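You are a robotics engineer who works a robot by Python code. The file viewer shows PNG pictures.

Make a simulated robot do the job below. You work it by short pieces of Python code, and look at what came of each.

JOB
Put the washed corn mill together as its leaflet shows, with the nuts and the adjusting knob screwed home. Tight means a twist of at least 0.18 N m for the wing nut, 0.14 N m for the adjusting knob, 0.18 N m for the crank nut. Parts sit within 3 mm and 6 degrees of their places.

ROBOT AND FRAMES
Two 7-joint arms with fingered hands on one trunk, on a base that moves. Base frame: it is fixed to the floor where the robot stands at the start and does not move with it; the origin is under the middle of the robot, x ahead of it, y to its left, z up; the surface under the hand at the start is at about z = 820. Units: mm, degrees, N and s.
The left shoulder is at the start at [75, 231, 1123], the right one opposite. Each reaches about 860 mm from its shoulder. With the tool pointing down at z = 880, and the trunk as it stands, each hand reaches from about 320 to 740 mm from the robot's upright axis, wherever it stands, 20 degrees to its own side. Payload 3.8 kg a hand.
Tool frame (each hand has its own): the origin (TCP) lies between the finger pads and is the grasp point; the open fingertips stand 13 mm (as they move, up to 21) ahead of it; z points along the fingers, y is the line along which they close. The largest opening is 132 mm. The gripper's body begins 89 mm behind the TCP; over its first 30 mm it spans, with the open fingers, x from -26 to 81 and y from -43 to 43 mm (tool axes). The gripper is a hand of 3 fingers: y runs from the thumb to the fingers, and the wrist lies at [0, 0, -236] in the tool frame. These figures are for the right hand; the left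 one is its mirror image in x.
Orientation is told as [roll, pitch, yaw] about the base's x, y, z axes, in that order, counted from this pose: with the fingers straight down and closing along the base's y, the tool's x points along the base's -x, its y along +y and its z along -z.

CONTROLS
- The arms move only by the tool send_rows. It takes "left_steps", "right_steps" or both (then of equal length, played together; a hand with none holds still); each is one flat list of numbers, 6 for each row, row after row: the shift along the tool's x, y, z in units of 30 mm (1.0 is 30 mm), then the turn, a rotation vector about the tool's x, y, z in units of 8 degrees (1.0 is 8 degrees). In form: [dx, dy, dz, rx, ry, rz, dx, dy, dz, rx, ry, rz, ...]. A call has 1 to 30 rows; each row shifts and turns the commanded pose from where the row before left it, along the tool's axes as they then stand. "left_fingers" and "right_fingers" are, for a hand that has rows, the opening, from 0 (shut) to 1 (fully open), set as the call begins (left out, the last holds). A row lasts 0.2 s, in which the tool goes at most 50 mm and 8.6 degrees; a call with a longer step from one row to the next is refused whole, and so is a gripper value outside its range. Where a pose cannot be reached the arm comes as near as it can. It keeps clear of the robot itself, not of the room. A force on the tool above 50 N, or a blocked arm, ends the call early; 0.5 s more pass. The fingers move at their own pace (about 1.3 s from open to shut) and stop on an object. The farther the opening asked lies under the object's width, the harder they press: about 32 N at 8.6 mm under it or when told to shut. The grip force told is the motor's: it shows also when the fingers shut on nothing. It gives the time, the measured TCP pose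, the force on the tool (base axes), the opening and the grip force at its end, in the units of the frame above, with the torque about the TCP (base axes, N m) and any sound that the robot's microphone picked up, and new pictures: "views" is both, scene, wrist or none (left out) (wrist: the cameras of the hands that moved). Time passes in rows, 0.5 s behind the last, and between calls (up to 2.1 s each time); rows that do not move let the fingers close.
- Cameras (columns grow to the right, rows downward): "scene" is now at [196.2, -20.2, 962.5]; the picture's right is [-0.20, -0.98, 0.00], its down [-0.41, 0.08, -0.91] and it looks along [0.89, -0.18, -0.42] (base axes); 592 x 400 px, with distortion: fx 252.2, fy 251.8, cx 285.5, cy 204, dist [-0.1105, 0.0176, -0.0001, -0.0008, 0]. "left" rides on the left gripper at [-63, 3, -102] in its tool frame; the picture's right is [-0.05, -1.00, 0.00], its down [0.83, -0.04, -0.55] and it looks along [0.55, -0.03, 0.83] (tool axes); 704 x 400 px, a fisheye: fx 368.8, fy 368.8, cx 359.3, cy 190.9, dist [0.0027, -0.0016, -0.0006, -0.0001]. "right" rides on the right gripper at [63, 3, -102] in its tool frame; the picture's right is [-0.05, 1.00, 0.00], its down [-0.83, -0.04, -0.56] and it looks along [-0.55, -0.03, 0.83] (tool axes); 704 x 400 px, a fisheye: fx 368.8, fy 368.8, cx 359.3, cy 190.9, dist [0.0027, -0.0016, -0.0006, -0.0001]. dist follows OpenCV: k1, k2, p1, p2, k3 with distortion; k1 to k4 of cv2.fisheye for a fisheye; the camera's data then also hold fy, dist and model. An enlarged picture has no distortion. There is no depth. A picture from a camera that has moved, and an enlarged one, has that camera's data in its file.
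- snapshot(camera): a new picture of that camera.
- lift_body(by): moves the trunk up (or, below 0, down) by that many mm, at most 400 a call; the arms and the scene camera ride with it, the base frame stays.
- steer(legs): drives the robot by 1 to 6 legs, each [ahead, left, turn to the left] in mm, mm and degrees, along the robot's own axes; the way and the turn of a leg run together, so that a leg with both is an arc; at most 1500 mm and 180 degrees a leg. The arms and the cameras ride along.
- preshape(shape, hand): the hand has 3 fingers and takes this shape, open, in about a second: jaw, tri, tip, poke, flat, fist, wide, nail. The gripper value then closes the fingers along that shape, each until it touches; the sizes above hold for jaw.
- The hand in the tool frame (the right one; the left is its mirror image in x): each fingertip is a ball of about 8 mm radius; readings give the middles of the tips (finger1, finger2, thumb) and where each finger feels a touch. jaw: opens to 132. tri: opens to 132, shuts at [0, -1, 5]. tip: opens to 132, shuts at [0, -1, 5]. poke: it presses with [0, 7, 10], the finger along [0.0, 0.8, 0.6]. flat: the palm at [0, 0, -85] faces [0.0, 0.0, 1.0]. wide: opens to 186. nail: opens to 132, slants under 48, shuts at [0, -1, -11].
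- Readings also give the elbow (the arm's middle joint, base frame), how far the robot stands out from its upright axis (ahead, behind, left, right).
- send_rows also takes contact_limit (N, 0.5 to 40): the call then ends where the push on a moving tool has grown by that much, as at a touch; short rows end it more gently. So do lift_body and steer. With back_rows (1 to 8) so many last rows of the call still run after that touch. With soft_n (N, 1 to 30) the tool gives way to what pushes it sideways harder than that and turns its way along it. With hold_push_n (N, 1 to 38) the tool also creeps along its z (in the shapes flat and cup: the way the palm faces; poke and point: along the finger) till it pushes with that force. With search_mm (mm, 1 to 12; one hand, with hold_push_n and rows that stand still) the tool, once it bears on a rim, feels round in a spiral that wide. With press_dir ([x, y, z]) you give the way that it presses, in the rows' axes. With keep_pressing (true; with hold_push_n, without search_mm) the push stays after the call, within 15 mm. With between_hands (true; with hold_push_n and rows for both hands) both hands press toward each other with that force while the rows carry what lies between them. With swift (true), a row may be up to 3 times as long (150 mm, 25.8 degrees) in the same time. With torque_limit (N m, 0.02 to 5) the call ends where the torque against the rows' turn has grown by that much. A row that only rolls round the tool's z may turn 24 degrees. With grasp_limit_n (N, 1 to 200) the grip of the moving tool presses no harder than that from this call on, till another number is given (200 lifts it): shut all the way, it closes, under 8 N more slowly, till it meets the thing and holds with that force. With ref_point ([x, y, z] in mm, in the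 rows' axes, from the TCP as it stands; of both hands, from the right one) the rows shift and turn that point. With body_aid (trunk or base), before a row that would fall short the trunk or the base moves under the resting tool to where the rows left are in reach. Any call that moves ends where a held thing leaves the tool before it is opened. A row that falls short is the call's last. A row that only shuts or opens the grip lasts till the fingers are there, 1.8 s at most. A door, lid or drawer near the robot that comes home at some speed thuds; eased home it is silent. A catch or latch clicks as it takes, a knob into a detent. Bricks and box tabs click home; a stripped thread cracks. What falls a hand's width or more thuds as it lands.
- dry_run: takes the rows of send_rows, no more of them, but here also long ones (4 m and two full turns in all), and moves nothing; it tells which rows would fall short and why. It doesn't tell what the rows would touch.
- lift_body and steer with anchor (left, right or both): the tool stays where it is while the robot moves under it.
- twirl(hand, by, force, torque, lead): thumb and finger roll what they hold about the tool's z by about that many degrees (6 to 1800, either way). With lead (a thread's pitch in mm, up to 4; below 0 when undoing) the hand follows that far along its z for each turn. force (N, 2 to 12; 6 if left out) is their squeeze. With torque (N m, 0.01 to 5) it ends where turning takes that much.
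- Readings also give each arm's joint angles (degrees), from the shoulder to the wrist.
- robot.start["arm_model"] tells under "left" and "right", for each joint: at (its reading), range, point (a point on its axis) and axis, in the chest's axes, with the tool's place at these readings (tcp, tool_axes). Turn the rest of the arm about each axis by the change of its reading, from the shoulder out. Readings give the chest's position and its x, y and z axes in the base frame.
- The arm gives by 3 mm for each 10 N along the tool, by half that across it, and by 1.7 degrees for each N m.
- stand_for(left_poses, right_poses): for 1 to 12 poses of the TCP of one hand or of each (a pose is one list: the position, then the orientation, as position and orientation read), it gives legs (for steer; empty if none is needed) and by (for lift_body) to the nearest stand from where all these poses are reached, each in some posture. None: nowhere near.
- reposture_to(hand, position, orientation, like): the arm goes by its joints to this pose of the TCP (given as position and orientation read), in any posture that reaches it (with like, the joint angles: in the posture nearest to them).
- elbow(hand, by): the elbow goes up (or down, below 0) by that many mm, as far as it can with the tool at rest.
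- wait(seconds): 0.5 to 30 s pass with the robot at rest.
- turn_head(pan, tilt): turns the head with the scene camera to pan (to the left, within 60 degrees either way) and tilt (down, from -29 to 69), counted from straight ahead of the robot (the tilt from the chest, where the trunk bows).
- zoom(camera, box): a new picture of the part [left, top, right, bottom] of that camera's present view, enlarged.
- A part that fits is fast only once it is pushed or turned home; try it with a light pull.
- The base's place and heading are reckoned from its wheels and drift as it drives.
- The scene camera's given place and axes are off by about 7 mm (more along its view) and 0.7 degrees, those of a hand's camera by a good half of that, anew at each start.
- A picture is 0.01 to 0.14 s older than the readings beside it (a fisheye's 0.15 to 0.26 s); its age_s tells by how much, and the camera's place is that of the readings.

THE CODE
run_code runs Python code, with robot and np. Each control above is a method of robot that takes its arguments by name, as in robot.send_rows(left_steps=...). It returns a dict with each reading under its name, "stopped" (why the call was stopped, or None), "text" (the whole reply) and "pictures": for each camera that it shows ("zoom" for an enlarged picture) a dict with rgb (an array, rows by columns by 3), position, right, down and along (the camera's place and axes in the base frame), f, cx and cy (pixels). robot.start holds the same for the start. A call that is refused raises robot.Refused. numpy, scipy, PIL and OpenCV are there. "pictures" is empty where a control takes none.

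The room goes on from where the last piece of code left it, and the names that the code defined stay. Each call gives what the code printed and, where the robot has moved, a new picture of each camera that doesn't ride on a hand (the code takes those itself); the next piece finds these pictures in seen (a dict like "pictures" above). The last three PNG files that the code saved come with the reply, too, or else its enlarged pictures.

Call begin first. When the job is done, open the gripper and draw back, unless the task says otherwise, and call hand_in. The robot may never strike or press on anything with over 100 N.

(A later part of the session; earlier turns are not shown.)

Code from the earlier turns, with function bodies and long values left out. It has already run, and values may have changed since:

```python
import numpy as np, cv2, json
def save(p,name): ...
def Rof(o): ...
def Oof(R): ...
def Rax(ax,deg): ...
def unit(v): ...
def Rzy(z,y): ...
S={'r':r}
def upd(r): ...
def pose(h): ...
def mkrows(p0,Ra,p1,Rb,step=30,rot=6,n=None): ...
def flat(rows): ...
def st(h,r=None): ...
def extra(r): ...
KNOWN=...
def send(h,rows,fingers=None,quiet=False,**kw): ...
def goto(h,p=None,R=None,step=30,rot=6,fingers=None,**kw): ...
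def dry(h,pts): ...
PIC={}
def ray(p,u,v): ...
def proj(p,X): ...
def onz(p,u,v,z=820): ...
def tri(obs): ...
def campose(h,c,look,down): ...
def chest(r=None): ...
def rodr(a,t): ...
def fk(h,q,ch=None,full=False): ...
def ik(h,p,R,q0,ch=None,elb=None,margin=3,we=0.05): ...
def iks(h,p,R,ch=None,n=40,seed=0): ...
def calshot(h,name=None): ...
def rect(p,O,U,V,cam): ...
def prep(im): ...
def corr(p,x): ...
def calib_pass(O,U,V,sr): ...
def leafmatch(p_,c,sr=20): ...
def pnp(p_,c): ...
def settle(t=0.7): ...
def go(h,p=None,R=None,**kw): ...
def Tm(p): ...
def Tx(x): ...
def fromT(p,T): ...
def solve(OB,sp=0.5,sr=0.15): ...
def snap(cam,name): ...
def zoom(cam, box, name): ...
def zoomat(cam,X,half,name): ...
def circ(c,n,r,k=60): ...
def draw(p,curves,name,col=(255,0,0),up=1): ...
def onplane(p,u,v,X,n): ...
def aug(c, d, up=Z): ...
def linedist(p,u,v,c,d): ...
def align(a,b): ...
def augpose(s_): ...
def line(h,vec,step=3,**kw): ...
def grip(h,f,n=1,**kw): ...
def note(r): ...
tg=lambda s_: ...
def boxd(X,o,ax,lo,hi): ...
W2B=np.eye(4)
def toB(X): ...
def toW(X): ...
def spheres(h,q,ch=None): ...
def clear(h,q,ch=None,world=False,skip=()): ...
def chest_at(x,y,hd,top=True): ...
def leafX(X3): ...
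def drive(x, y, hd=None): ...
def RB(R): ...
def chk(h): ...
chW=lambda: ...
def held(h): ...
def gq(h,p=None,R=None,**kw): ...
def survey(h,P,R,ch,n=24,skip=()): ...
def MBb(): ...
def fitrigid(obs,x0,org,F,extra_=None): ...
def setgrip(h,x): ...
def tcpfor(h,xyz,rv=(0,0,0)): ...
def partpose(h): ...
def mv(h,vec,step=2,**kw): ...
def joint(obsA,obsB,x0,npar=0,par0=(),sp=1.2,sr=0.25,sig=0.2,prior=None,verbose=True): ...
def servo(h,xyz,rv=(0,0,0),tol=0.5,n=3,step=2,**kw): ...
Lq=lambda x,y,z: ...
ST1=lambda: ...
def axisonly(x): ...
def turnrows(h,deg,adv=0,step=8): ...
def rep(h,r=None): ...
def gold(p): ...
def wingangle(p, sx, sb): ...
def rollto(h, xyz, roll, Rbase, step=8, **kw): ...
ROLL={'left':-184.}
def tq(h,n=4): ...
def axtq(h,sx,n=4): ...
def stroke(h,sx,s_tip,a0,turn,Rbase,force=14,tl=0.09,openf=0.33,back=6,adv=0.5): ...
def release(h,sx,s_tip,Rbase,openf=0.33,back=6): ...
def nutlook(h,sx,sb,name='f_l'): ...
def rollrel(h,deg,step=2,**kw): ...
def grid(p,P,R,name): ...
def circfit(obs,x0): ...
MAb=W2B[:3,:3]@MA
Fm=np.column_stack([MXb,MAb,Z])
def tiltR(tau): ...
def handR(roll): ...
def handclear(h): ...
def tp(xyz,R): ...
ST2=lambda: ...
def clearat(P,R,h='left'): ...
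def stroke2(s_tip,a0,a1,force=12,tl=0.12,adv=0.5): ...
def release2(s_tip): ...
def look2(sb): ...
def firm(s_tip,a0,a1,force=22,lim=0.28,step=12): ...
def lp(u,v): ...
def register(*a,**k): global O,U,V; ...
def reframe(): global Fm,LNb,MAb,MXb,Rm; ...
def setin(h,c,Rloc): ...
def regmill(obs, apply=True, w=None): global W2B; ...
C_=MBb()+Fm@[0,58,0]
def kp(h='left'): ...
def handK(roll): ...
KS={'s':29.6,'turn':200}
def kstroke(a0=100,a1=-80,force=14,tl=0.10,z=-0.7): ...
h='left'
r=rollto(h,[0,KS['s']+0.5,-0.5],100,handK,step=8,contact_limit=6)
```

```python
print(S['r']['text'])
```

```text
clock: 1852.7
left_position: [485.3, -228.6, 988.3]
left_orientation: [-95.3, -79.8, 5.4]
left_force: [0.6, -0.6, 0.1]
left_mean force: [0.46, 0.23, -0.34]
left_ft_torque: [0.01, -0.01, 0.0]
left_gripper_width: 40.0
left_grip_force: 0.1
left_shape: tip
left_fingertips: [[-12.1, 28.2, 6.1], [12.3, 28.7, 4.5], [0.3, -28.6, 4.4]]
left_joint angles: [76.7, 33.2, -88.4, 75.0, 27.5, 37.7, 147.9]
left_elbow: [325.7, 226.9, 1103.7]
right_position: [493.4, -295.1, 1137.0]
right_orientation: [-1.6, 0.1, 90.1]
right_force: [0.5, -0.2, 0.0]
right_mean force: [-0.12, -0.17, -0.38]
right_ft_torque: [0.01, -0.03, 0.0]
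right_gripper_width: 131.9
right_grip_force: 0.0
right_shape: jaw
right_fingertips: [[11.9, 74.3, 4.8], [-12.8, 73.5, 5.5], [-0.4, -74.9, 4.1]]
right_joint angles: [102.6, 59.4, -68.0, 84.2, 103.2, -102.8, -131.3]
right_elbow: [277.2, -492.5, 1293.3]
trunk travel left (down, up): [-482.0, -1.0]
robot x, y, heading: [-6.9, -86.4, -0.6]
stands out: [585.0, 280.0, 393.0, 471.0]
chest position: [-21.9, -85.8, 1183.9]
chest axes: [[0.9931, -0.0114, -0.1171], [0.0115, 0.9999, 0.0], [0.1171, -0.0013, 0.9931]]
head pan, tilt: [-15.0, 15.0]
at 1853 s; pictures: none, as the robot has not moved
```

```python
def kturn(a1,w=0.15,force=12,tl=0.10,z=-0.5,seg=60):
    h='left'; a0=ROLL[h]
    grip(h,w,grasp_limit_n=force); settle(0.5); print(' closed',kp(),S['r']['left_mean force'],S['r']['left_gripper_width'],S['r']['left_grip_force'])
    while ROLL[h]>a1+3:
        b0=ROLL[h]; b1=max(a1,b0-seg)
        r=rollto(h,[0,KS['s']-1.25*(b0-b1)/360,z],b1,handK,step=5,torque_limit=tl); t,F_=axtq(h,0,2)
        KS['turn']+=b0-ROLL[h]; KS['s']-=1.25*(b0-ROLL[h])/360
        print('  ',round(KS['turn']),'roll',ROLL[h],kp(),'tq',round(t,3),'F',F_,'w',S['r']['left_gripper_width'],S['r']['left_grip_force'],[q[1] for q in S['r']['left_fingertips']],'stop',bool(r['stopped']))
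        if r['stopped'] or t>0.085: return False
    return True
def kback(a0=100,z=-0.5):
    h='left'; grip(h,0.31); settle(0.5)
    r=rollto(h,[0,KS['s']+0.5,z],a0,handK,step=8,contact_limit=6); settle(0.5)
    if r['stopped']: print('blocked on way back'); rep(h); return False
    if np.abs(kp()[[0,2]]-[0,z]).max()>1.2: rollto(h,[0,KS['s']+0.5,z],a0,handK,contact_limit=6); settle(0.5)
    return True
ok=kturn(-80)
if ok: ok=kback() and kturn(-80)
zoomat('left',MBb()+Fm@[0,65,0],110,'i_l'); zoomat('right',C_-MAb*10,60,'i_r')
```

```text
>> left_touch: [[-8.6, 15.1, 4.9], [8.0, 13.4, 5.2], [0.4, -14.5, 3.0]]
 closed [-1.47 28.8  -0.65  0.2  -0.55] [-0.25, -0.85, 0.0] 24.3 11.7
   713 roll 40.5 [-0.74 28.3  -1.24  0.3  -0.01] tq 0.047 F [-2.18  0.99 -0.03] w 24.2 12.5 [20.0, 18.7, -19.7] stop False
   772 roll -19.0 [-0.43 26.7  -1.17 -0.11  0.4 ] tq 0.021 F [-2.62  2.02 -0.12] w 23.8 12.0 [20.0, 18.7, -19.7] stop False
   833 roll -79.5 [ 0.63 28.4  -0.78 -0.3   0.04] tq 0.03 F [-3.37  0.99 -2.17] w 24.3 12.0 [21.5, 18.7, -19.7] stop False
   >> left_touch: [-, -, [4.7, -37.3, 5.5]]
   >> left_touch: [[-8.8, 15.8, 5.4], [7.7, 14.5, 5.2], [1.1, -14.4, 3.8]]
 closed [-0.17 26.99 -0.8   0.36  0.11] [-1.65, -0.79, 0.44] 24.3 12.0
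   893 roll 40.0 [ 0.53 27.81 -1.43 -0.13 -0.18] tq 0.029 F [-2.67 -1.02  0.18] w 24.3 11.9 [20.0, 19.0, -21.1] stop False
   952 roll -19.5 [ 0.22 27.11 -1.05 -0.04  0.2 ] tq 0.043 F [-3.48 -0.11 -0.03] w 24.1 11.8 [20.0, 19.0, -19.5] stop False
   1012 roll -79.5 [ 0.23 26.42 -0.21  0.29 -0.07] tq -0.012 F [-1.58  0.04 -5.92] w 24.0 11.7 [20.0, 19.0, -19.5] stop False
at 1887 s; pictures: scene, i_l.png, i_r.png
```

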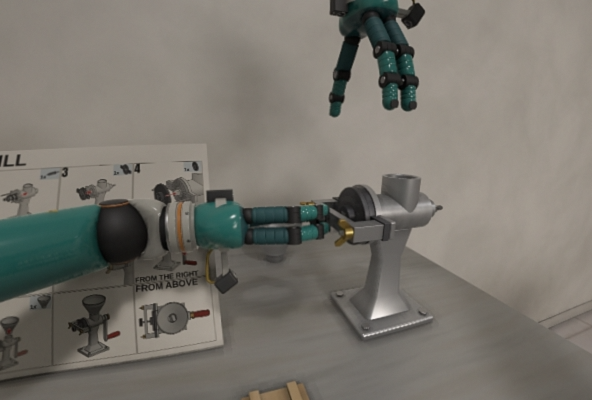

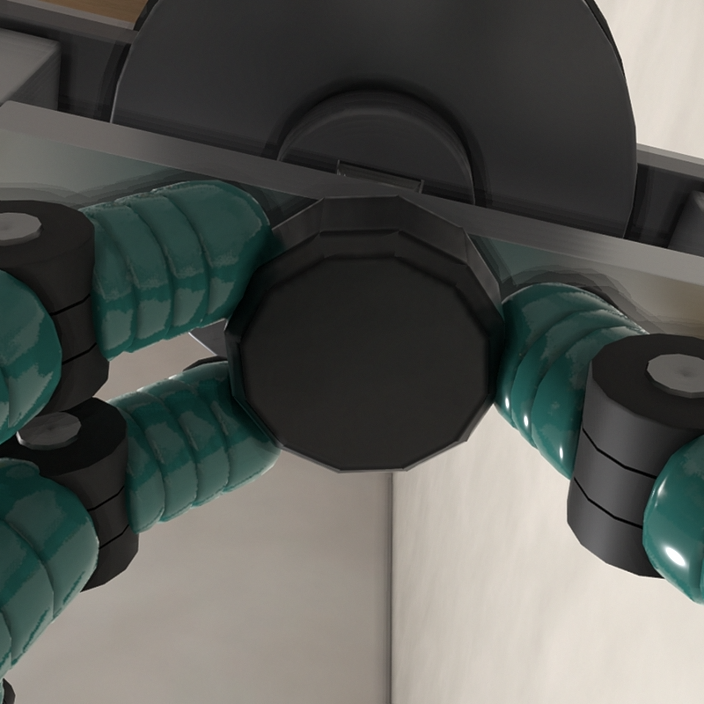

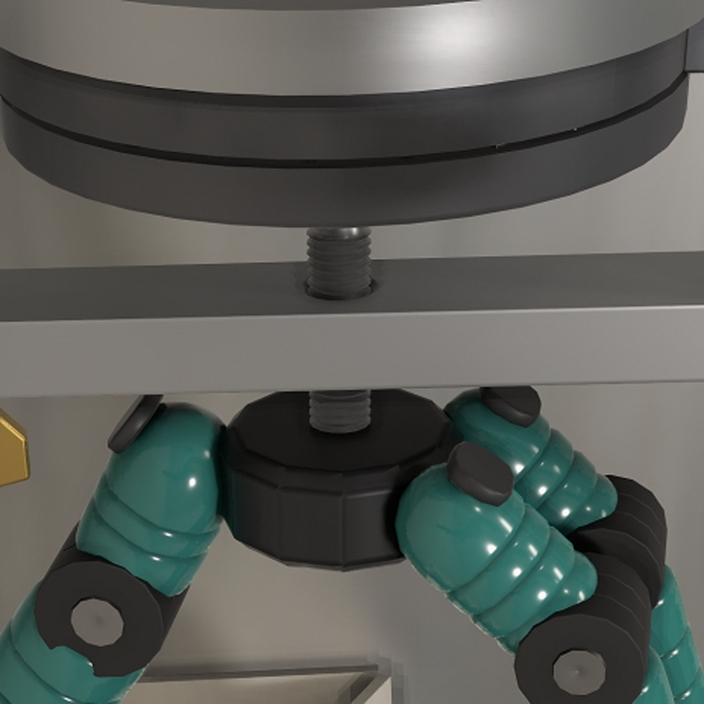

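```python
def kback(a0=100,z=-0.5):
    h='left'; grip(h,0.29); settle(0.5)
    r=rollto(h,[-0.5,KS['s']+1,z],a0,handK,step=8,contact_limit=6); settle(0.5)
    if r['stopped']: print('blocked on way back'); rep(h); return False
    if np.abs(kp()[[0,2]]-[0,z]).max()>1.2: rollto(h,[0,KS['s']+0.5,z],a0,handK,contact_limit=6); settle(0.5)
    return True
for i in range(3):
    ok=kback() and kturn(-50,seg=50)
    if not ok: break
zoomat('left',MBb()+Fm@[0,65,0],110,'i_l'); zoomat('right',C_-MAb*10,60,'i_r'); zoomat('scene',C_-MAb*10,35,'i_s')
```

```text
>> left_touch: [[-9.5, 14.9, 5.3], [7.4, 15.8, 4.9], [1.0, -13.6, 5.0]]
 closed [ 0.05 25.91 -1.35 -0.26 -0.11] [1.67, -1.75, 4.39] 25.4 11.4
   1062 roll 50.0 [-1.5  26.1  -1.58  0.42 -0.23] tq 0.037 F [ 0.72 -3.67  2.6 ] w 25.4 12.1 [20.0, 19.6, -19.8] stop False
   1112 roll 0.5 [-0.92 26.8  -2.07  0.06  0.28] tq 0.044 F [-1.17 -2.77 -0.24] w 25.5 12.6 [20.0, 19.6, -20.1] stop False
   1162 roll -50.0 [-0.81 25.9  -2.6  -0.2   0.09] tq 0.022 F [-2.4  -1.4  -0.09] w 25.5 12.4 [20.0, 19.1, -20.1] stop False
   >> left_touch: [[-9.0, 14.7, 5.2], [7.9, 16.3, 5.6], [0.7, -13.3, 3.7]]
 closed [-0.15 28.79 -0.56  0.16  0.2 ] [0.79, -0.78, 0.31] 26.2 8.3
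   1212 roll 50.5 [-1.12 27.3  -0.1   0.    0.09] tq 0.065 F [-2.2   3.46  0.2 ] w 25.3 12.2 [19.3, 20.0, -19.8] stop False
   1262 roll 1.0 [-1.85 28.41 -0.02 -0.04 -0.21] tq 0.041 F [-5.6   7.13  0.18] w 25.5 11.9 [18.7, 20.0, -19.8] stop False
   1311 roll -48.5 [-2.14 26.62 -3.93  0.43  0.16] tq 0.031 F [-6.21  9.   -0.07] w 26.2 12.3 [19.8, 19.5, -18.8] stop False
blocked on way back
  pos [ 1.62 22.12  4.82] tilt [ 0.1 -0.6] F [-0.16, 1.08, 2.35] T [0.03, 0.01, 0.01] w 39.6 g 0.1 j7 [19.0, 36.8, 128.1]
at 1934 s; pictures: scene, i_l.png, i_r.png, i_s.png
```

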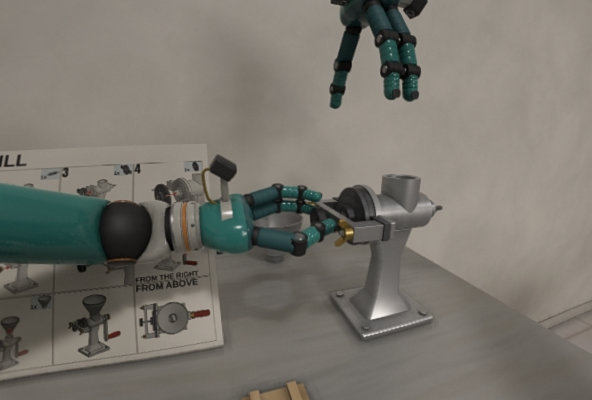

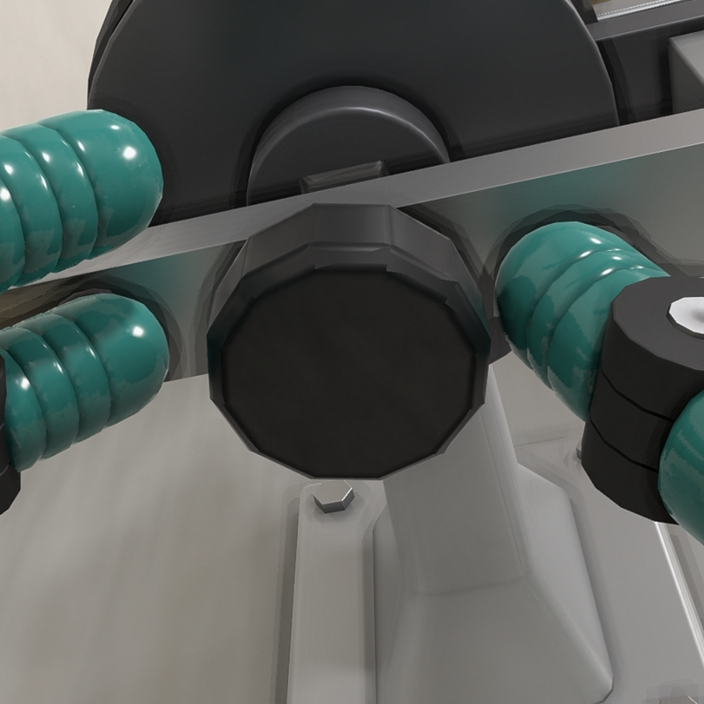

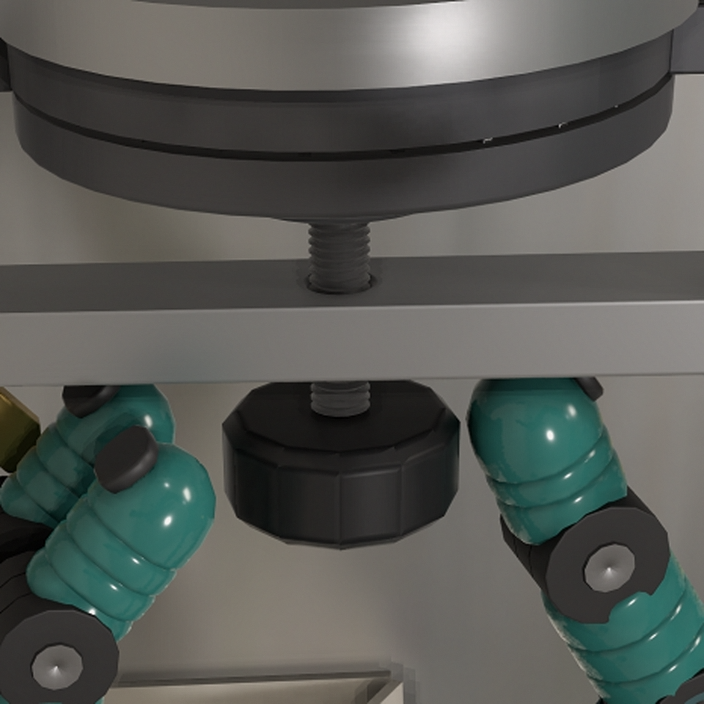

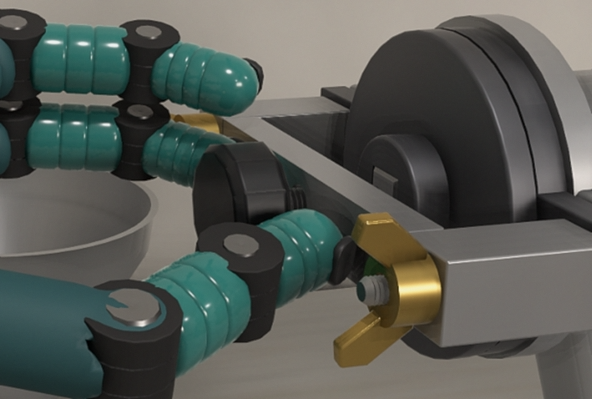

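```python
print([ (k,S['r'][k]) for k in('chest position','chest axes','trunk travel left (down, up)','left_joint angles','right_joint angles','right_position','right_orientation')])
r=rollto('left',[0,KS['s']+5,-0.5],ROLL['left'],handK,contact_limit=6); settle(1); print(kp(),ROLL,S['r']['left_mean force'])
print([ (k,S['r'][k]) for k in('chest position','chest axes','trunk travel left (down, up)')])
```

```text
[('chest position', [-22.9, -85.8, 1183.4]), ('chest axes', [[0.9931, -0.0114, -0.1167], [0.0115, 0.9999, -0.0001], [0.1167, -0.0012, 0.9932]]), ('trunk travel left (down, up)', [-483.0, -1.0]), ('left_joint angles', [74.6, 31.8, -83.2, 73.6, 19.0, 36.8, 128.1]), ('right_joint angles', [103.5, 59.8, -67.3, 84.8, 103.1, -103.5, -130.8]), ('right_position', [490.5, -293.3, 1148.9]), ('right_orientation', [-2.6, 0.2, 90.0])]
[-0.34 30.09 -0.77  0.3   0.3 ] {'left': 73.5} [0.1, -0.04, -0.07]
[('chest position', [-22.6, -85.9, 1183.4]), ('chest axes', [[0.9931, -0.0114, -0.1171], [0.0115, 0.9999, 0.0], [0.1171, -0.0013, 0.9931]]), ('trunk travel left (down, up)', [-483.0, -1.0])]
at 1937 s; pictures: scene
```

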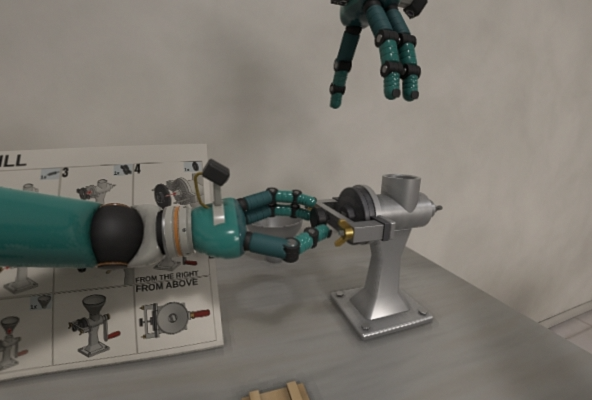

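```python
def centre(h,xyz,roll,Rbase,tol=1.0,n=3):
    for i in range(n):
        r=rollto(h,xyz,roll,Rbase,contact_limit=6); settle(0.5)
        if r['stopped']: print('stop in centre'); return False
        if np.abs(partpose(h)[:3]-xyz).max()<tol: break
    return True
def kback(a0=100,z=-0.5,out=1.2):
    h='left'; grip(h,0.29); settle(0.7)
    r=rollto(h,[0,KS['s']+6,z],ROLL[h],handK,contact_limit=6); settle(0.5)
    r=rollto(h,[0,KS['s']+6,z],a0,handK,step=8,contact_limit=6); settle(0.5)
    if r['stopped']: print('blocked on way back'); rep(h); return False
    return centre(h,np.array([0,KS['s']+out,z]),a0,handK)
def kturn(a1,w=0.15,force=12,tl=0.10,seg=50,lim=0.085,step=5):
    h='left'
    if w is not None: grip(h,w,grasp_limit_n=force); settle(0.5); print(' closed',kp(),S['r']['left_mean force'],S['r']['left_gripper_width'],S['r']['left_grip_force'])
    while ROLL[h]>a1+3:
        d=min(seg,ROLL[h]-a1); b0=ROLL[h]
        r=send(h,turnrows(h,d,1.25*d/360,step),quiet=True,torque_limit=tl); t,F_=axtq(h,0,2)
        Ra=pose(h)[1]; cand=np.arange(b0-d-10,b0+10,0.5); ROLL[h]=float(cand[np.argmin([np.linalg.norm(handK(a)-Ra) for a in cand])])
        KS['turn']+=b0-ROLL[h]; KS['s']-=1.25*(b0-ROLL[h])/360
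        print('  ',round(KS['turn']),'roll',ROLL[h],kp(),'tq',round(t,3),'F',F_,'w',S['r']['left_gripper_width'],S['r']['left_grip_force'],[q[1] for q in S['r']['left_fingertips']],'stop',bool(r['stopped']))
        if r['stopped'] or t>lim: return False
    return True
for i in range(2):
    ok=kback() and kturn(-50)
    if not ok: break
zoomat('left',MBb()+Fm@[0,65,0],110,'i_l'); zoomat('right',C_-MAb*10,60,'i_r'); zoomat('scene',C_-MAb*10,35,'i_s')
```

```text
>> left_touch: [[-8.7, 14.0, 5.4], [7.3, 15.1, 4.6], [1.0, -13.9, 3.4]]
 closed [-0.44 25.81 -0.17 -0.27 -0.22] [-1.91, 0.26, 0.24] 24.5 11.9
   1361 roll 50.0 [-1.16 26.11 -0.46 -0.23 -0.11] tq 0.067 F [-3.05  0.49 -0.01] w 24.1 11.5 [19.1, 19.1, -21.7] stop False
   1411 roll 0.0 [-0.38 25.61 -0.53 -0.14 -0.22] tq 0.058 F [-3.15 -0.97 -0.24] w 25.2 12.0 [19.1, 19.1, -19.5] stop False
   1434 roll -23.0 [-1.19 25.31 -2.49  0.03 -0.01] tq 0.033 F [-0.76 -0.32  0.2 ] w 25.2 11.6 [19.5, 19.1, -19.9] stop True
at 1953 s; pictures: scene, i_l.png, i_r.png, i_s.png
```

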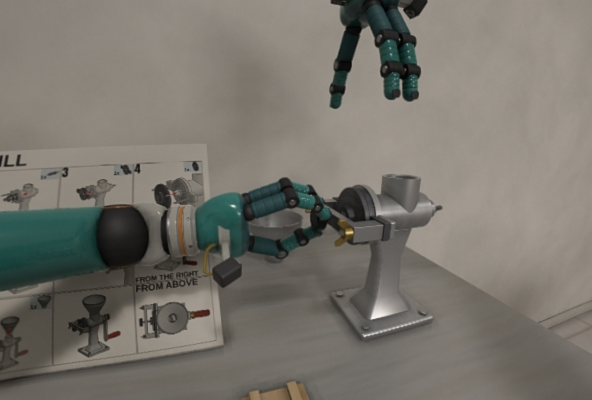

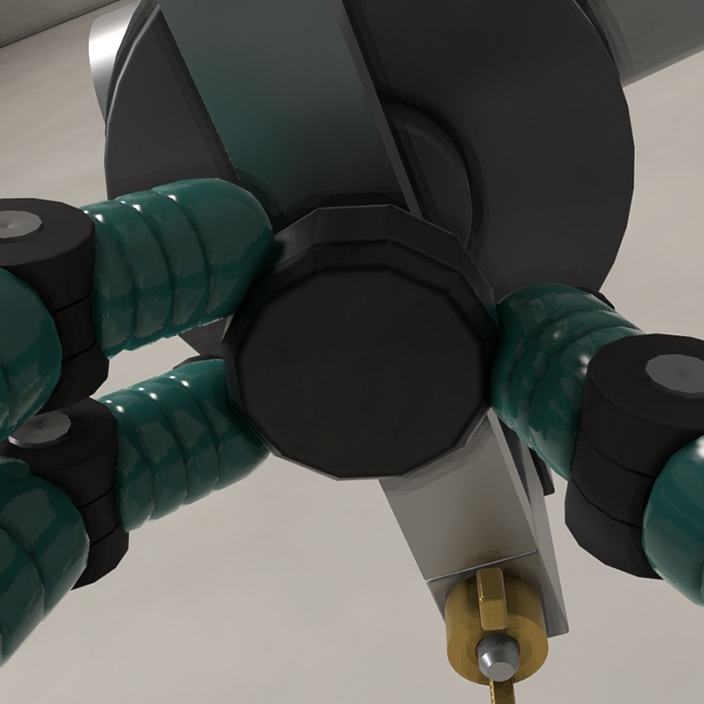

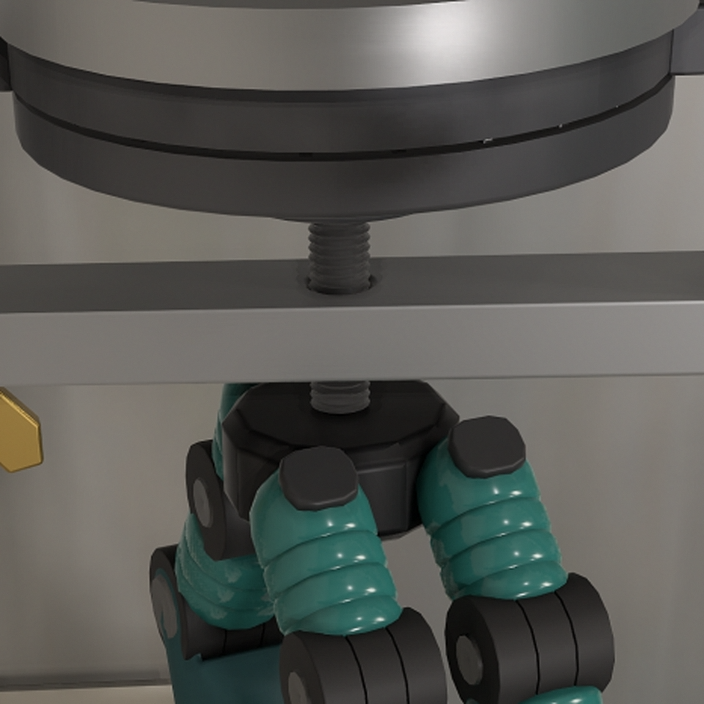

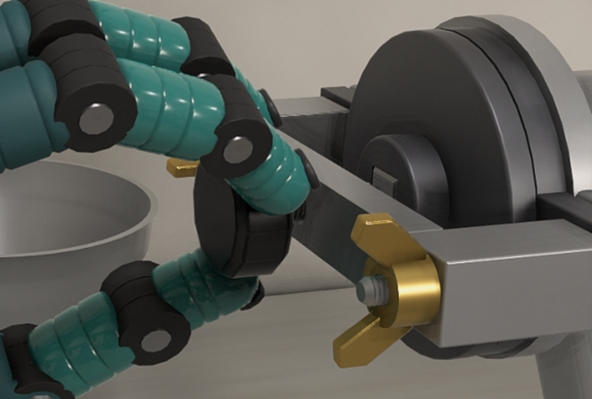

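```python
def kfirm(a1,lim=0.22,step=6):
    h='left'
    while ROLL[h]>a1+2:
        b0=ROLL[h]; r=send(h,turnrows(h,step,1.25*step/360,3),quiet=True); ROLL[h]-=step; KS['turn']+=step; KS['s']-=1.25*step/360; t,F_=axtq(h,0,3)
        print('  ',round(KS['turn']),'roll',ROLL[h],kp()[:3],'tq',round(t,3),'F',F_,'w',S['r']['left_gripper_width'],S['r']['left_grip_force'],[q[1] for q in S['r']['left_fingertips']])
        for l in r['text'].split('\n'):
            if not any(l.split(':')[0]==x for x in KNOWN) and '_touch' not in l and 'mean force' not in l and 'joints allow' not in l: print('   >>',l)
        if t>lim: return True
    return False
a=ROLL['left']+5+60
kback(a); print('free torque',axtq('left',0,4)); 
grip('left',0.13,grasp_limit_n=20); settle(0.7)
done=kfirm(-50,step=8); print(done)
zoomat('left',MBb()+Fm@[0,65,0],110,'i_l'); zoomat('right',C_-MAb*10,60,'i_r')
```

```text
>> left_touch: [-, -, [0.4, -20.1, 3.6]]
free torque (7.822521632173036e-05, array([-0.05,  0.15,  0.02]))
   >> left_touch: [[-9.4, 13.3, 4.9], [9.1, 14.0, 3.9], [-0.6, -13.9, 4.9]]
   1442 roll 34.0 [-1.33 25.61  0.39] tq 0.225 F [-0.76 -2.58  0.22] w 24.7 20.1 [19.0, 17.8, -20.0]
True
at 1969 s; pictures: scene, i_l.png, i_r.png
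```

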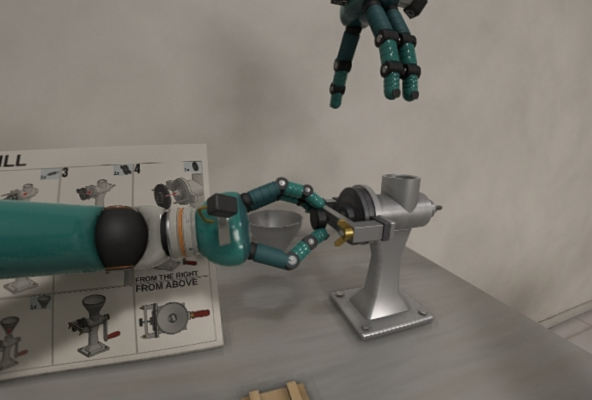

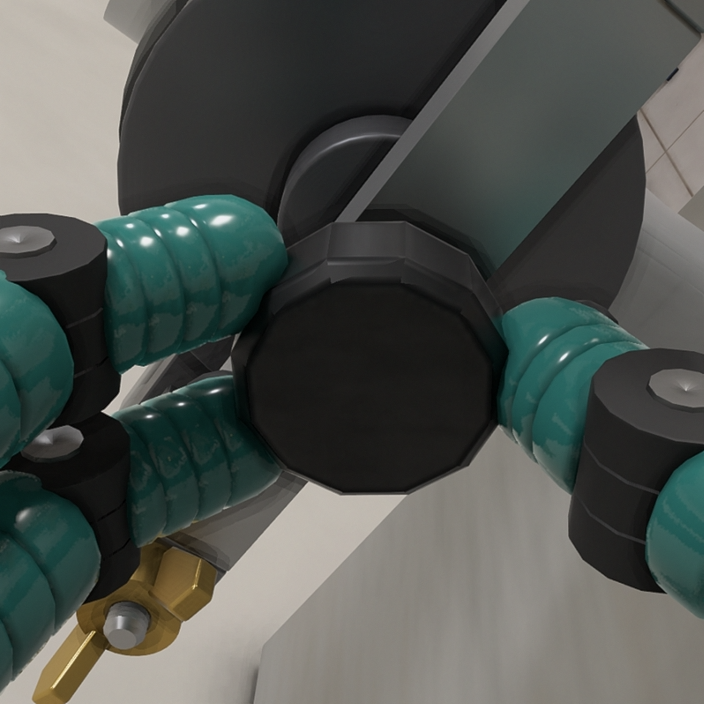

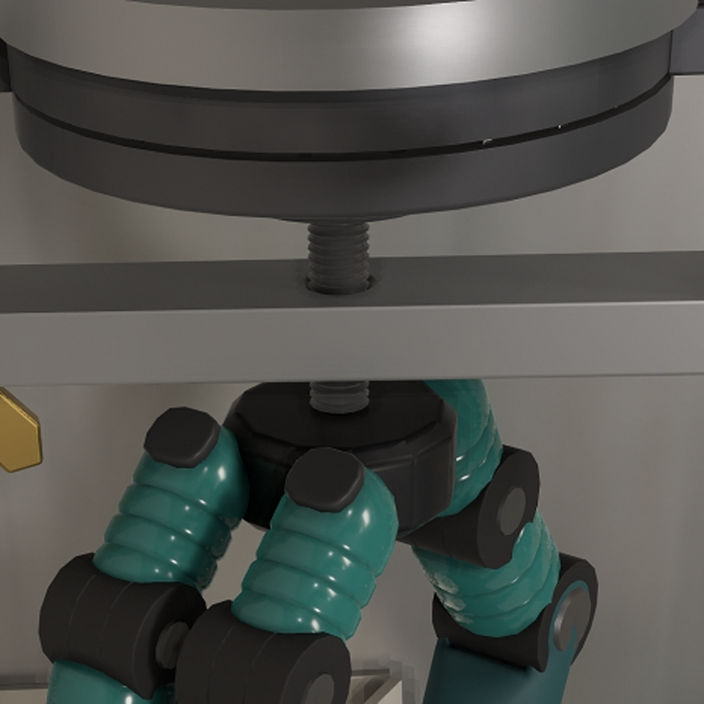

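```python
KS['s']=25.3
kback(8,out=1.5); print('free torque',axtq('left',0,4)); zoomat('right',C_-MAb*10,60,'i_r0')
grip('left',0.13,grasp_limit_n=20); settle(0.7); print(axtq('left',0,4))
done=kfirm(-22,step=2,lim=0.23); print(done)
zoomat('left',MBb()+Fm@[0,65,0],110,'i_l')
grip('left',0.29); settle(0.7); zoomat('right',C_-MAb*10,60,'i_r')
```

```text
free torque (0.017609184601015633, array([ 0.07,  0.11, -0.24]))
   >> left_touch: [[-8.6, 15.8, 4.9], [8.6, 13.5, 5.4], [-0.6, -15.2, 3.9]]
(0.01790681838175315, array([-0.78, -0.32,  0.01]))
   1444 roll 6.0 [ 0.51 25.51 -2.1 ] tq 0.105 F [-0.38  0.01 -0.02] w 23.5 19.7 [18.6, 16.8, -21.2]
   1446 roll 4.0 [ 0.46 25.51 -2.12] tq 0.225 F [0.36 0.09 0.24] w 23.5 19.5 [18.6, 16.8, -20.8]
   1448 roll 2.0 [ 0.41 25.7  -2.28] tq 0.227 F [-0.22 -1.88  0.29] w 23.5 19.9 [18.6, 16.8, -20.8]
   1450 roll 0.0 [ 0.36 25.7  -2.27] tq 0.245 F [-0.73 -2.37  0.49] w 23.5 19.8 [18.6, 16.8, -20.8]
True
at 1992 s; pictures: scene, i_r0.png, i_l.png, i_r.png
```

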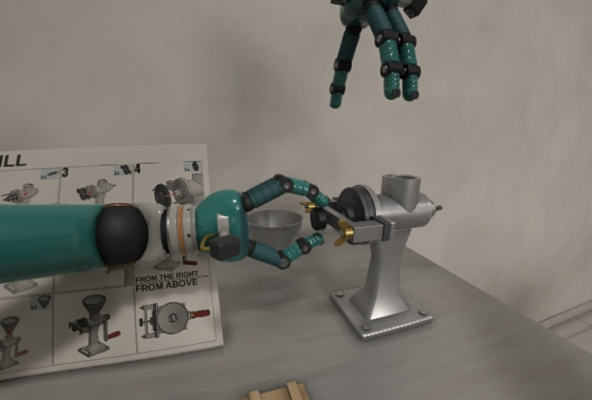

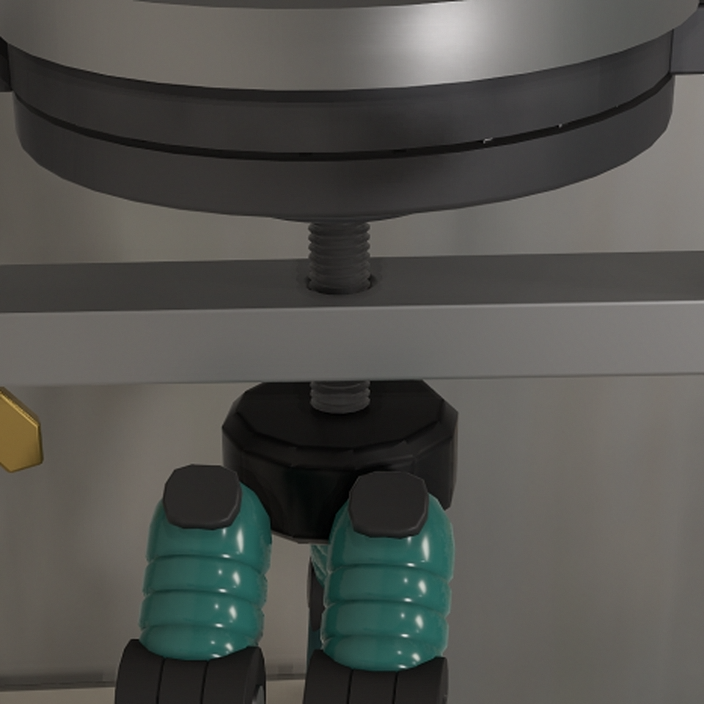

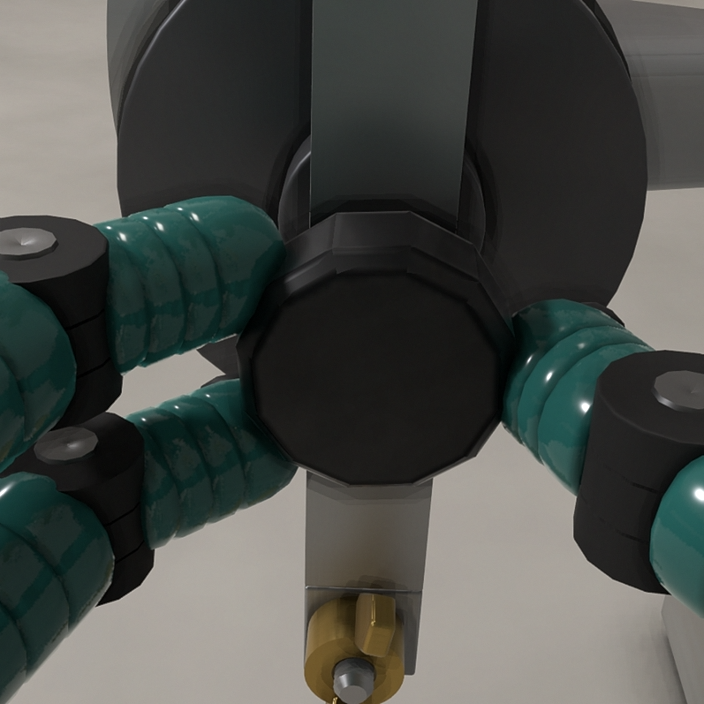

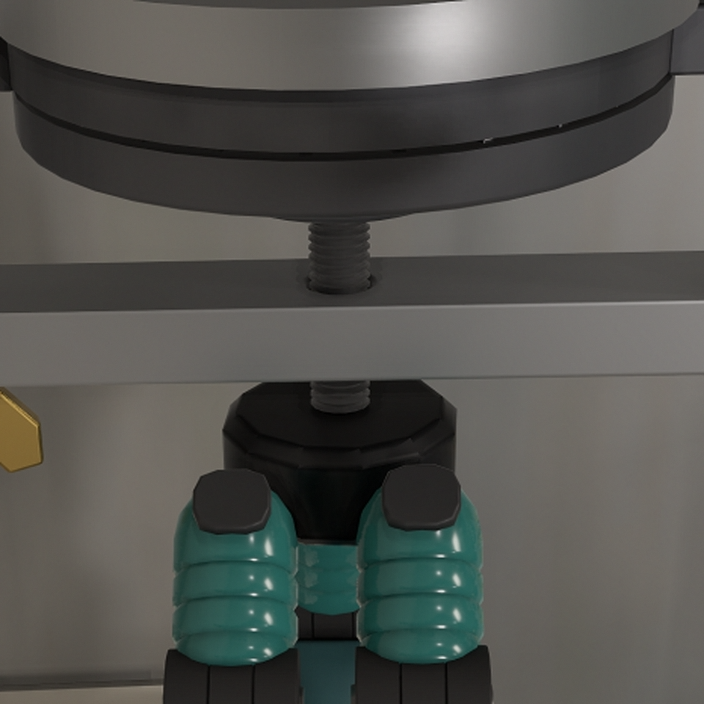

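```python
rollto('left',[-1,KS['s']+32,0],0,handK,contact_limit=6); settle(); print(handclear('left'))
zoomat('scene',C_-MAb*10,60,'i_s')
go('left',[390,-160,1030],handR(0),step=15,rot=6); chk('left')
go('left',[380,-60,1080],Rax([1,0,0],45)@handR(0),step=20,rot=5); chk('left')
go('left',[380,130,1160],Rof([0,0,180]),step=20,rot=5); chk('left')
go('right',[400,-320,1170],Rof([0,0,45]),step=20); chk('right')
r=upd(robot.turn_head(pan=60,tilt=35)); settle(); snap('scene','a')
r=upd(robot.turn_head(pan=-60,tilt=35)); settle(); snap('scene','b')
```

```text
(19.5, [42.0, -10.0, -138.0])
  q [59.0, 50.7, -67.0, 108.1, -5.9, 22.6, 71.7] elbow [256.9, 342.0, 1075.4] clear (122.2, 'leaf', 'fore')
  q [128.8, 67.3, -120.7, 119.5, -20.1, 27.8, 116.6] elbow [228.7, 326.7, 1381.9] clear (206.4, 'leaf', 'wrist')
  q [147.0, 73.2, -121.4, 109.3, -49.9, 80.6, 138.5] elbow [168.1, 336.4, 1425.1] clear (270.6, 'leaf', 'wrist')
  q [106.6, 73.2, -66.9, 103.2, 113.9, -104.6, -78.1] elbow [221.1, -544.2, 1318.2] clear (227.5, 'mill', 'wrist')
at 2013 s; pictures: scene, i_s.png, a.png, b.png
```

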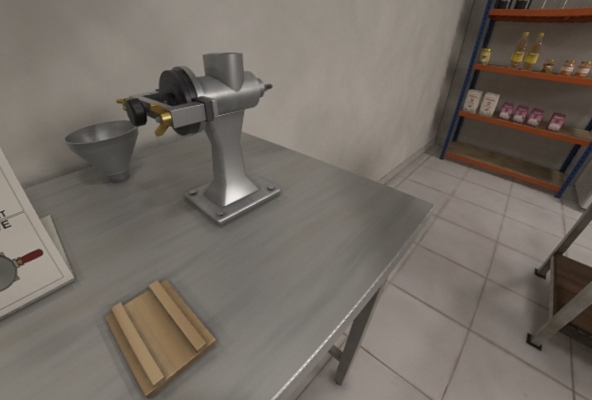

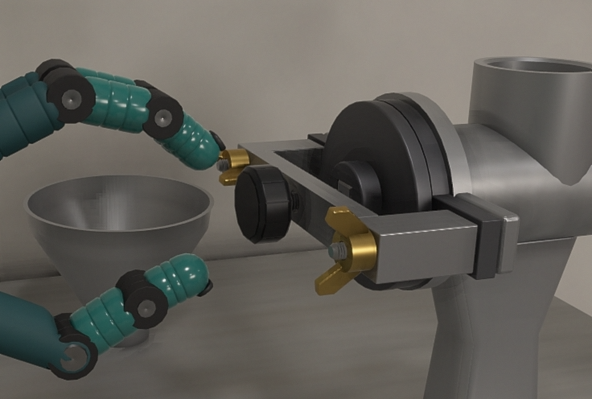

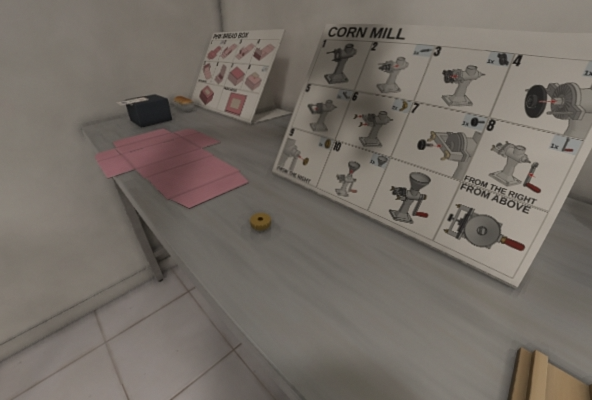

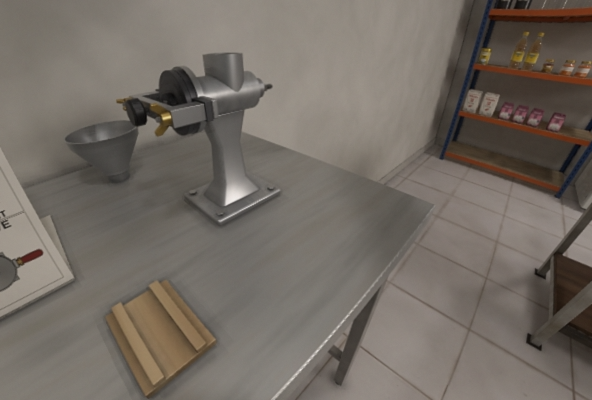

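```python
a_,b_=PIC['a'],PIC['b']
for nm,p_,u,v,z_ in [('wall1',a_,0,362,0),('wall2',a_,165,275,0),('leg',a_,160,280,0),('flap1',a_,96,154,822),('flap2',a_,108,178,822),('flap3',a_,133,169,822),('card_near',a_,190,208,822),('card_r',a_,248,182,822),('card_l',a_,112,141,822),('edge1',a_,300,395,820),('edge2',a_,84,128,820),('edge3',a_,160,235,820),('nut',a_,260,219,832),('t2leg1',b_,533,347,0),('t2leg2',b_,540,277,0),('tableleg',b_,338,383,0),('corner',b_,432,206,820)]:
    print(nm,toW(onz(p_,u,v,z_)))
print(S['r']['stands out'])
for stand in [(88,430,29),(60,480,30),(88,330,45),(30,520,15)]:
    ch=chest_at(*stand)
    for yaw in (25+180,25):
        L=survey('right',np.array([798,430,835.]),Rof([0,0,yaw]),ch,n=12,skip=('table',)); print(stand,yaw,L[:2])
```

```text
wall1 [-424.24 1083.77   -0.  ]
wall2 [ 324.2  1042.84   -0.  ]
leg [ 289.5  1029.14   -0.  ]
flap1 [228.6  719.82 822.  ]
flap2 [217.27 548.17 822.  ]
flap3 [270.28 550.52 822.  ]
card_near [290.01 324.41 822.  ]
card_r [410.34 323.74 822.  ]
card_l [285.93 790.99 822.  ]
edge1 [222.45  22.14 820.  ]
edge2 [ 251.13 1033.56  820.  ]
edge3 [226.42 296.99 820.  ]
nut [344.23 211.08 832.  ]
t2leg1 [ -346.58 -1199.38    -0.  ]
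t2leg2 [ -359.7 -1723.7    -0. ]
tableleg [ 255.34 -533.74   -0.  ]
corner [ 212.25 -562.78  820.  ]
[475.0, 280.0, 505.0, 522.0]
(88, 430, 29) 205 [((-24.0, 'wall', 'cam'), 18, 21, [82, 14, 87, 24, -66, -83, 72], [510.0, 365.0, 1118.0]), ((-24.0, 'wall', 'cam'), 14, 21, [80, 14, 77, 24, -56, -85, 73], [510.0, 362.0, 1112.0])]
(88, 430, 29) 25 [((10.1, 'wall', 'fore'), 26, 9, [91, 18, 138, 23, 64, 73, 73], [516.0, 366.0, 1148.0]), ((10.1, 'wall', 'fore'), 15, 21, [81, 14, 80, 24, -59, -85, -107], [509.0, 363.0, 1113.0])]
(60, 480, 30) 205 []
(60, 480, 30) 25 []
(88, 330, 45) 205 [((-24.0, 'wall', 'cam'), 44, 10, [95, 49, -137, 45, -33, 57, -77], [580.0, 279.0, 1211.0]), ((-24.0, 'wall', 'cam'), 28, 27, [79, 12, 90, 45, -65, -88, 69], [504.0, 383.0, 1096.0])]
(88, 330, 45) 25 [((10.1, 'wall', 'fore'), 44, 12, [94, 50, -135, 45, -35, 58, 104], [581.0, 277.0, 1210.0]), ((10.0, 'wall', 'fore'), 36, 29, [89, 53, -117, 45, 128, -62, -71], [587.0, 258.0, 1195.0])]
(30, 520, 15) 205 []
(30, 520, 15) 25 []
at 2013 s; pictures: none, as the robot has not moved
```

```python
r=upd(robot.turn_head(pan=0,tilt=25))
t=toB([0,340,0]); drive(t[0],t[1],42); t=toB([80,340,0]); drive(t[0],t[1])
r=upd(robot.turn_head(pan=-58,tilt=15)); settle(); register(); reframe(); print(W2B); print(toW(list(S['r']['robot x, y, heading'][:2])+[0]))
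chk('right'); chk('left'); st('right')
r=upd(robot.turn_head(pan=-35,tilt=20)); settle(); zoomat('scene',toB([745,405,860]),60,'c_s')
```

```text
at [-3.6, 340.0, 41.7] None
at [71.5, 335.9, 42.0] None
register [4.21 2.86 0.21 0.51] n 131 med 0.06
[[ 1.   -0.01  0.    5.12]
 [ 0.01  1.    0.   -1.93]
 [ 0.    0.    1.    0.  ]
 [ 0.    0.    0.    1.  ]]
[ 69.38 337.23   0.  ]
  q [106.6, 73.2, -66.9, 103.2, 113.9, -104.6, -78.1] elbow [553.7, 149.2, 1318.8] clear (189.6, 'leaf', 'cam')
  q [146.9, 73.1, -121.4, 109.3, -49.9, 80.5, 138.5] elbow [-80.8, 766.7, 1429.5] clear (432.1, 'leaf2', 'wrist')
right p [534.3, 435.0, 1171.7] o [-0.5, -0.3, 87.5] F [-0.4, -0.1, -0.1] T [-0.02, -0.02, 0.01] w 131.9 g 0.0 | stop: None
at 2027 s; pictures: scene, c_s.png
```

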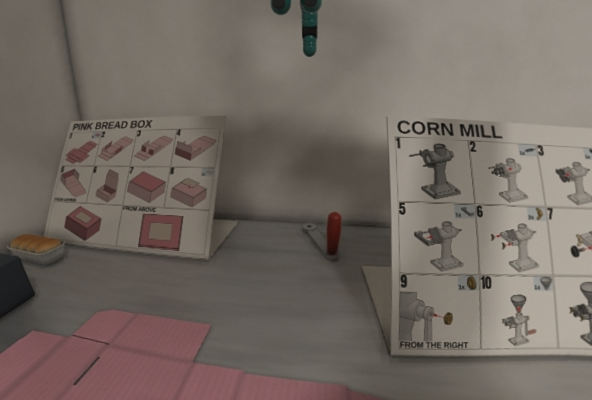

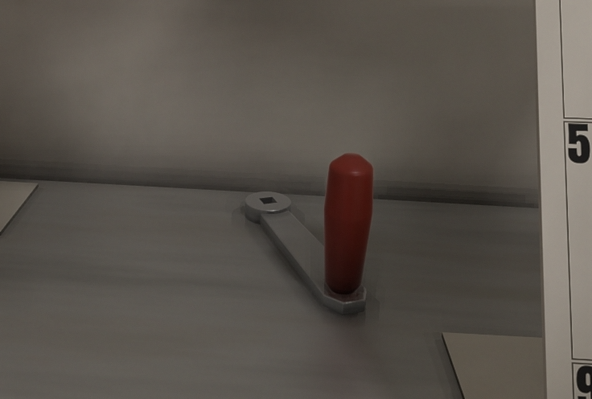

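```python
t=toB([88,335,0]); drive(t[0],t[1]); r=upd(robot.turn_head(pan=-58,tilt=15)); settle(); register(); reframe(); r=upd(robot.turn_head(pan=-35,tilt=20))
R25=Rof([0,0,25])
r=dry('right',[([640,450,1130],R25),([740,470,1000],R25),([760,470,960],R25)])
grip('right',0.5)
gq('right',[640,450,1130],R25,step=20,rot=6); chk('right')
gq('right',[740,480,1000],R25,step=15,rot=6); chk('right')
snap('right','r1'); zoomat('right',toB([760,415,830]),130,'c1')
```

```text
at [100.5, 330.3, 41.4] None
register [4.41 2.8  0.24 0.52] n 126 med 0.05
every row is in reach
right fingertips at the last pose, as now bent (base frame): [[716.0, 531.0, 957.0], [738.0, 541.0, 957.0], [790.0, 401.0, 958.0]]
  q [103.8, 69.6, -75.2, 86.5, 107.6, -100.4, -32.3] elbow [575.6, 164.8, 1306.1] clear (161.5, 'leaf', 'cam')
  q [92.3, 58.0, -79.5, 62.8, 99.1, -88.2, -49.4] elbow [588.6, 221.1, 1237.4] clear (69.9, 'wall', 'fore')
at 2042 s; pictures: scene, r1.png, c1.png
```

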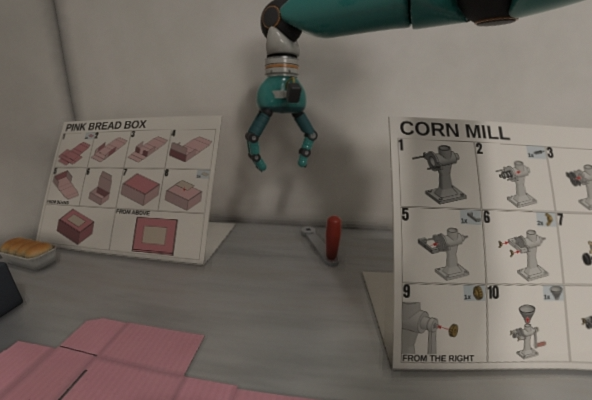

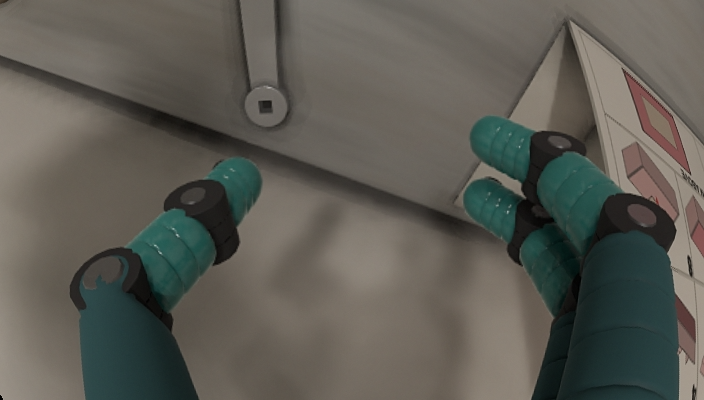

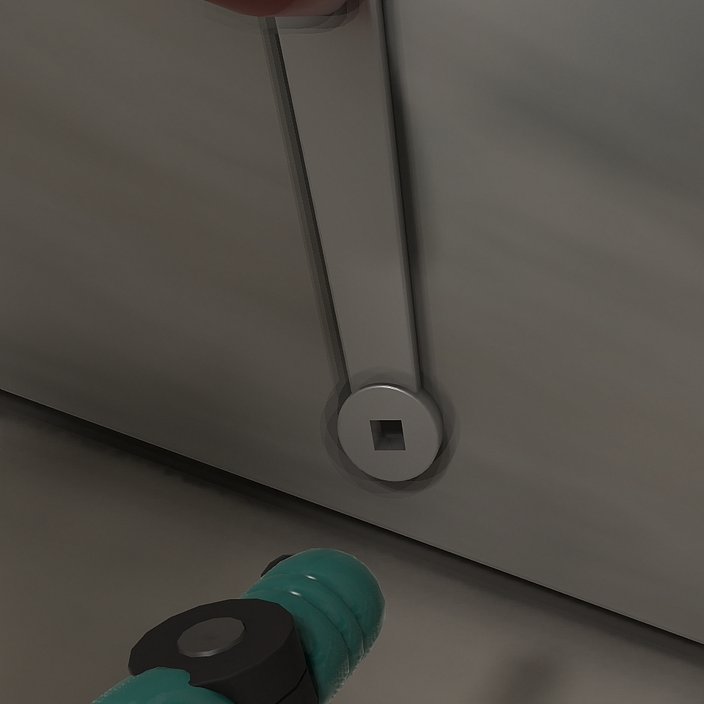

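```python
c1=PIC['c1']
for uv in((0,389),(350,514),(703,643),(388,435)): print(onz(c1,*uv,820),onz(c1,*uv,830))
gq('right',[775,470,900],R25,step=12,contact_limit=10); chk('right'); zoomat('right',[795,432,828],70,'c2')
gq('right',[785,405,900],R25,step=12,contact_limit=10); chk('right'); zoomat('right',[795,432,828],70,'c3'); snap('right','r1')
```

```text
[842.9  299.91 820.  ] [837.15 305.63 830.  ]
[844.35 420.67 820.  ] [838.55 421.97 830.  ]
[847.46 569.18 820.  ] [841.54 565.04 830.  ]
[808.85 426.35 820.  ] [804.35 427.44 830.  ]
  q [83.9, 51.0, -80.9, 48.6, 97.8, -80.2, -59.3] elbow [587.5, 242.8, 1185.5] clear (32.5, 'wall', 'fore')
  q [81.6, 62.3, -82.4, 60.2, 99.0, -77.3, -59.4] elbow [597.1, 182.0, 1196.4] clear (26.0, 'wall', 'fore')
at 2051 s; pictures: scene, c2.png, c3.png, r1.png
```

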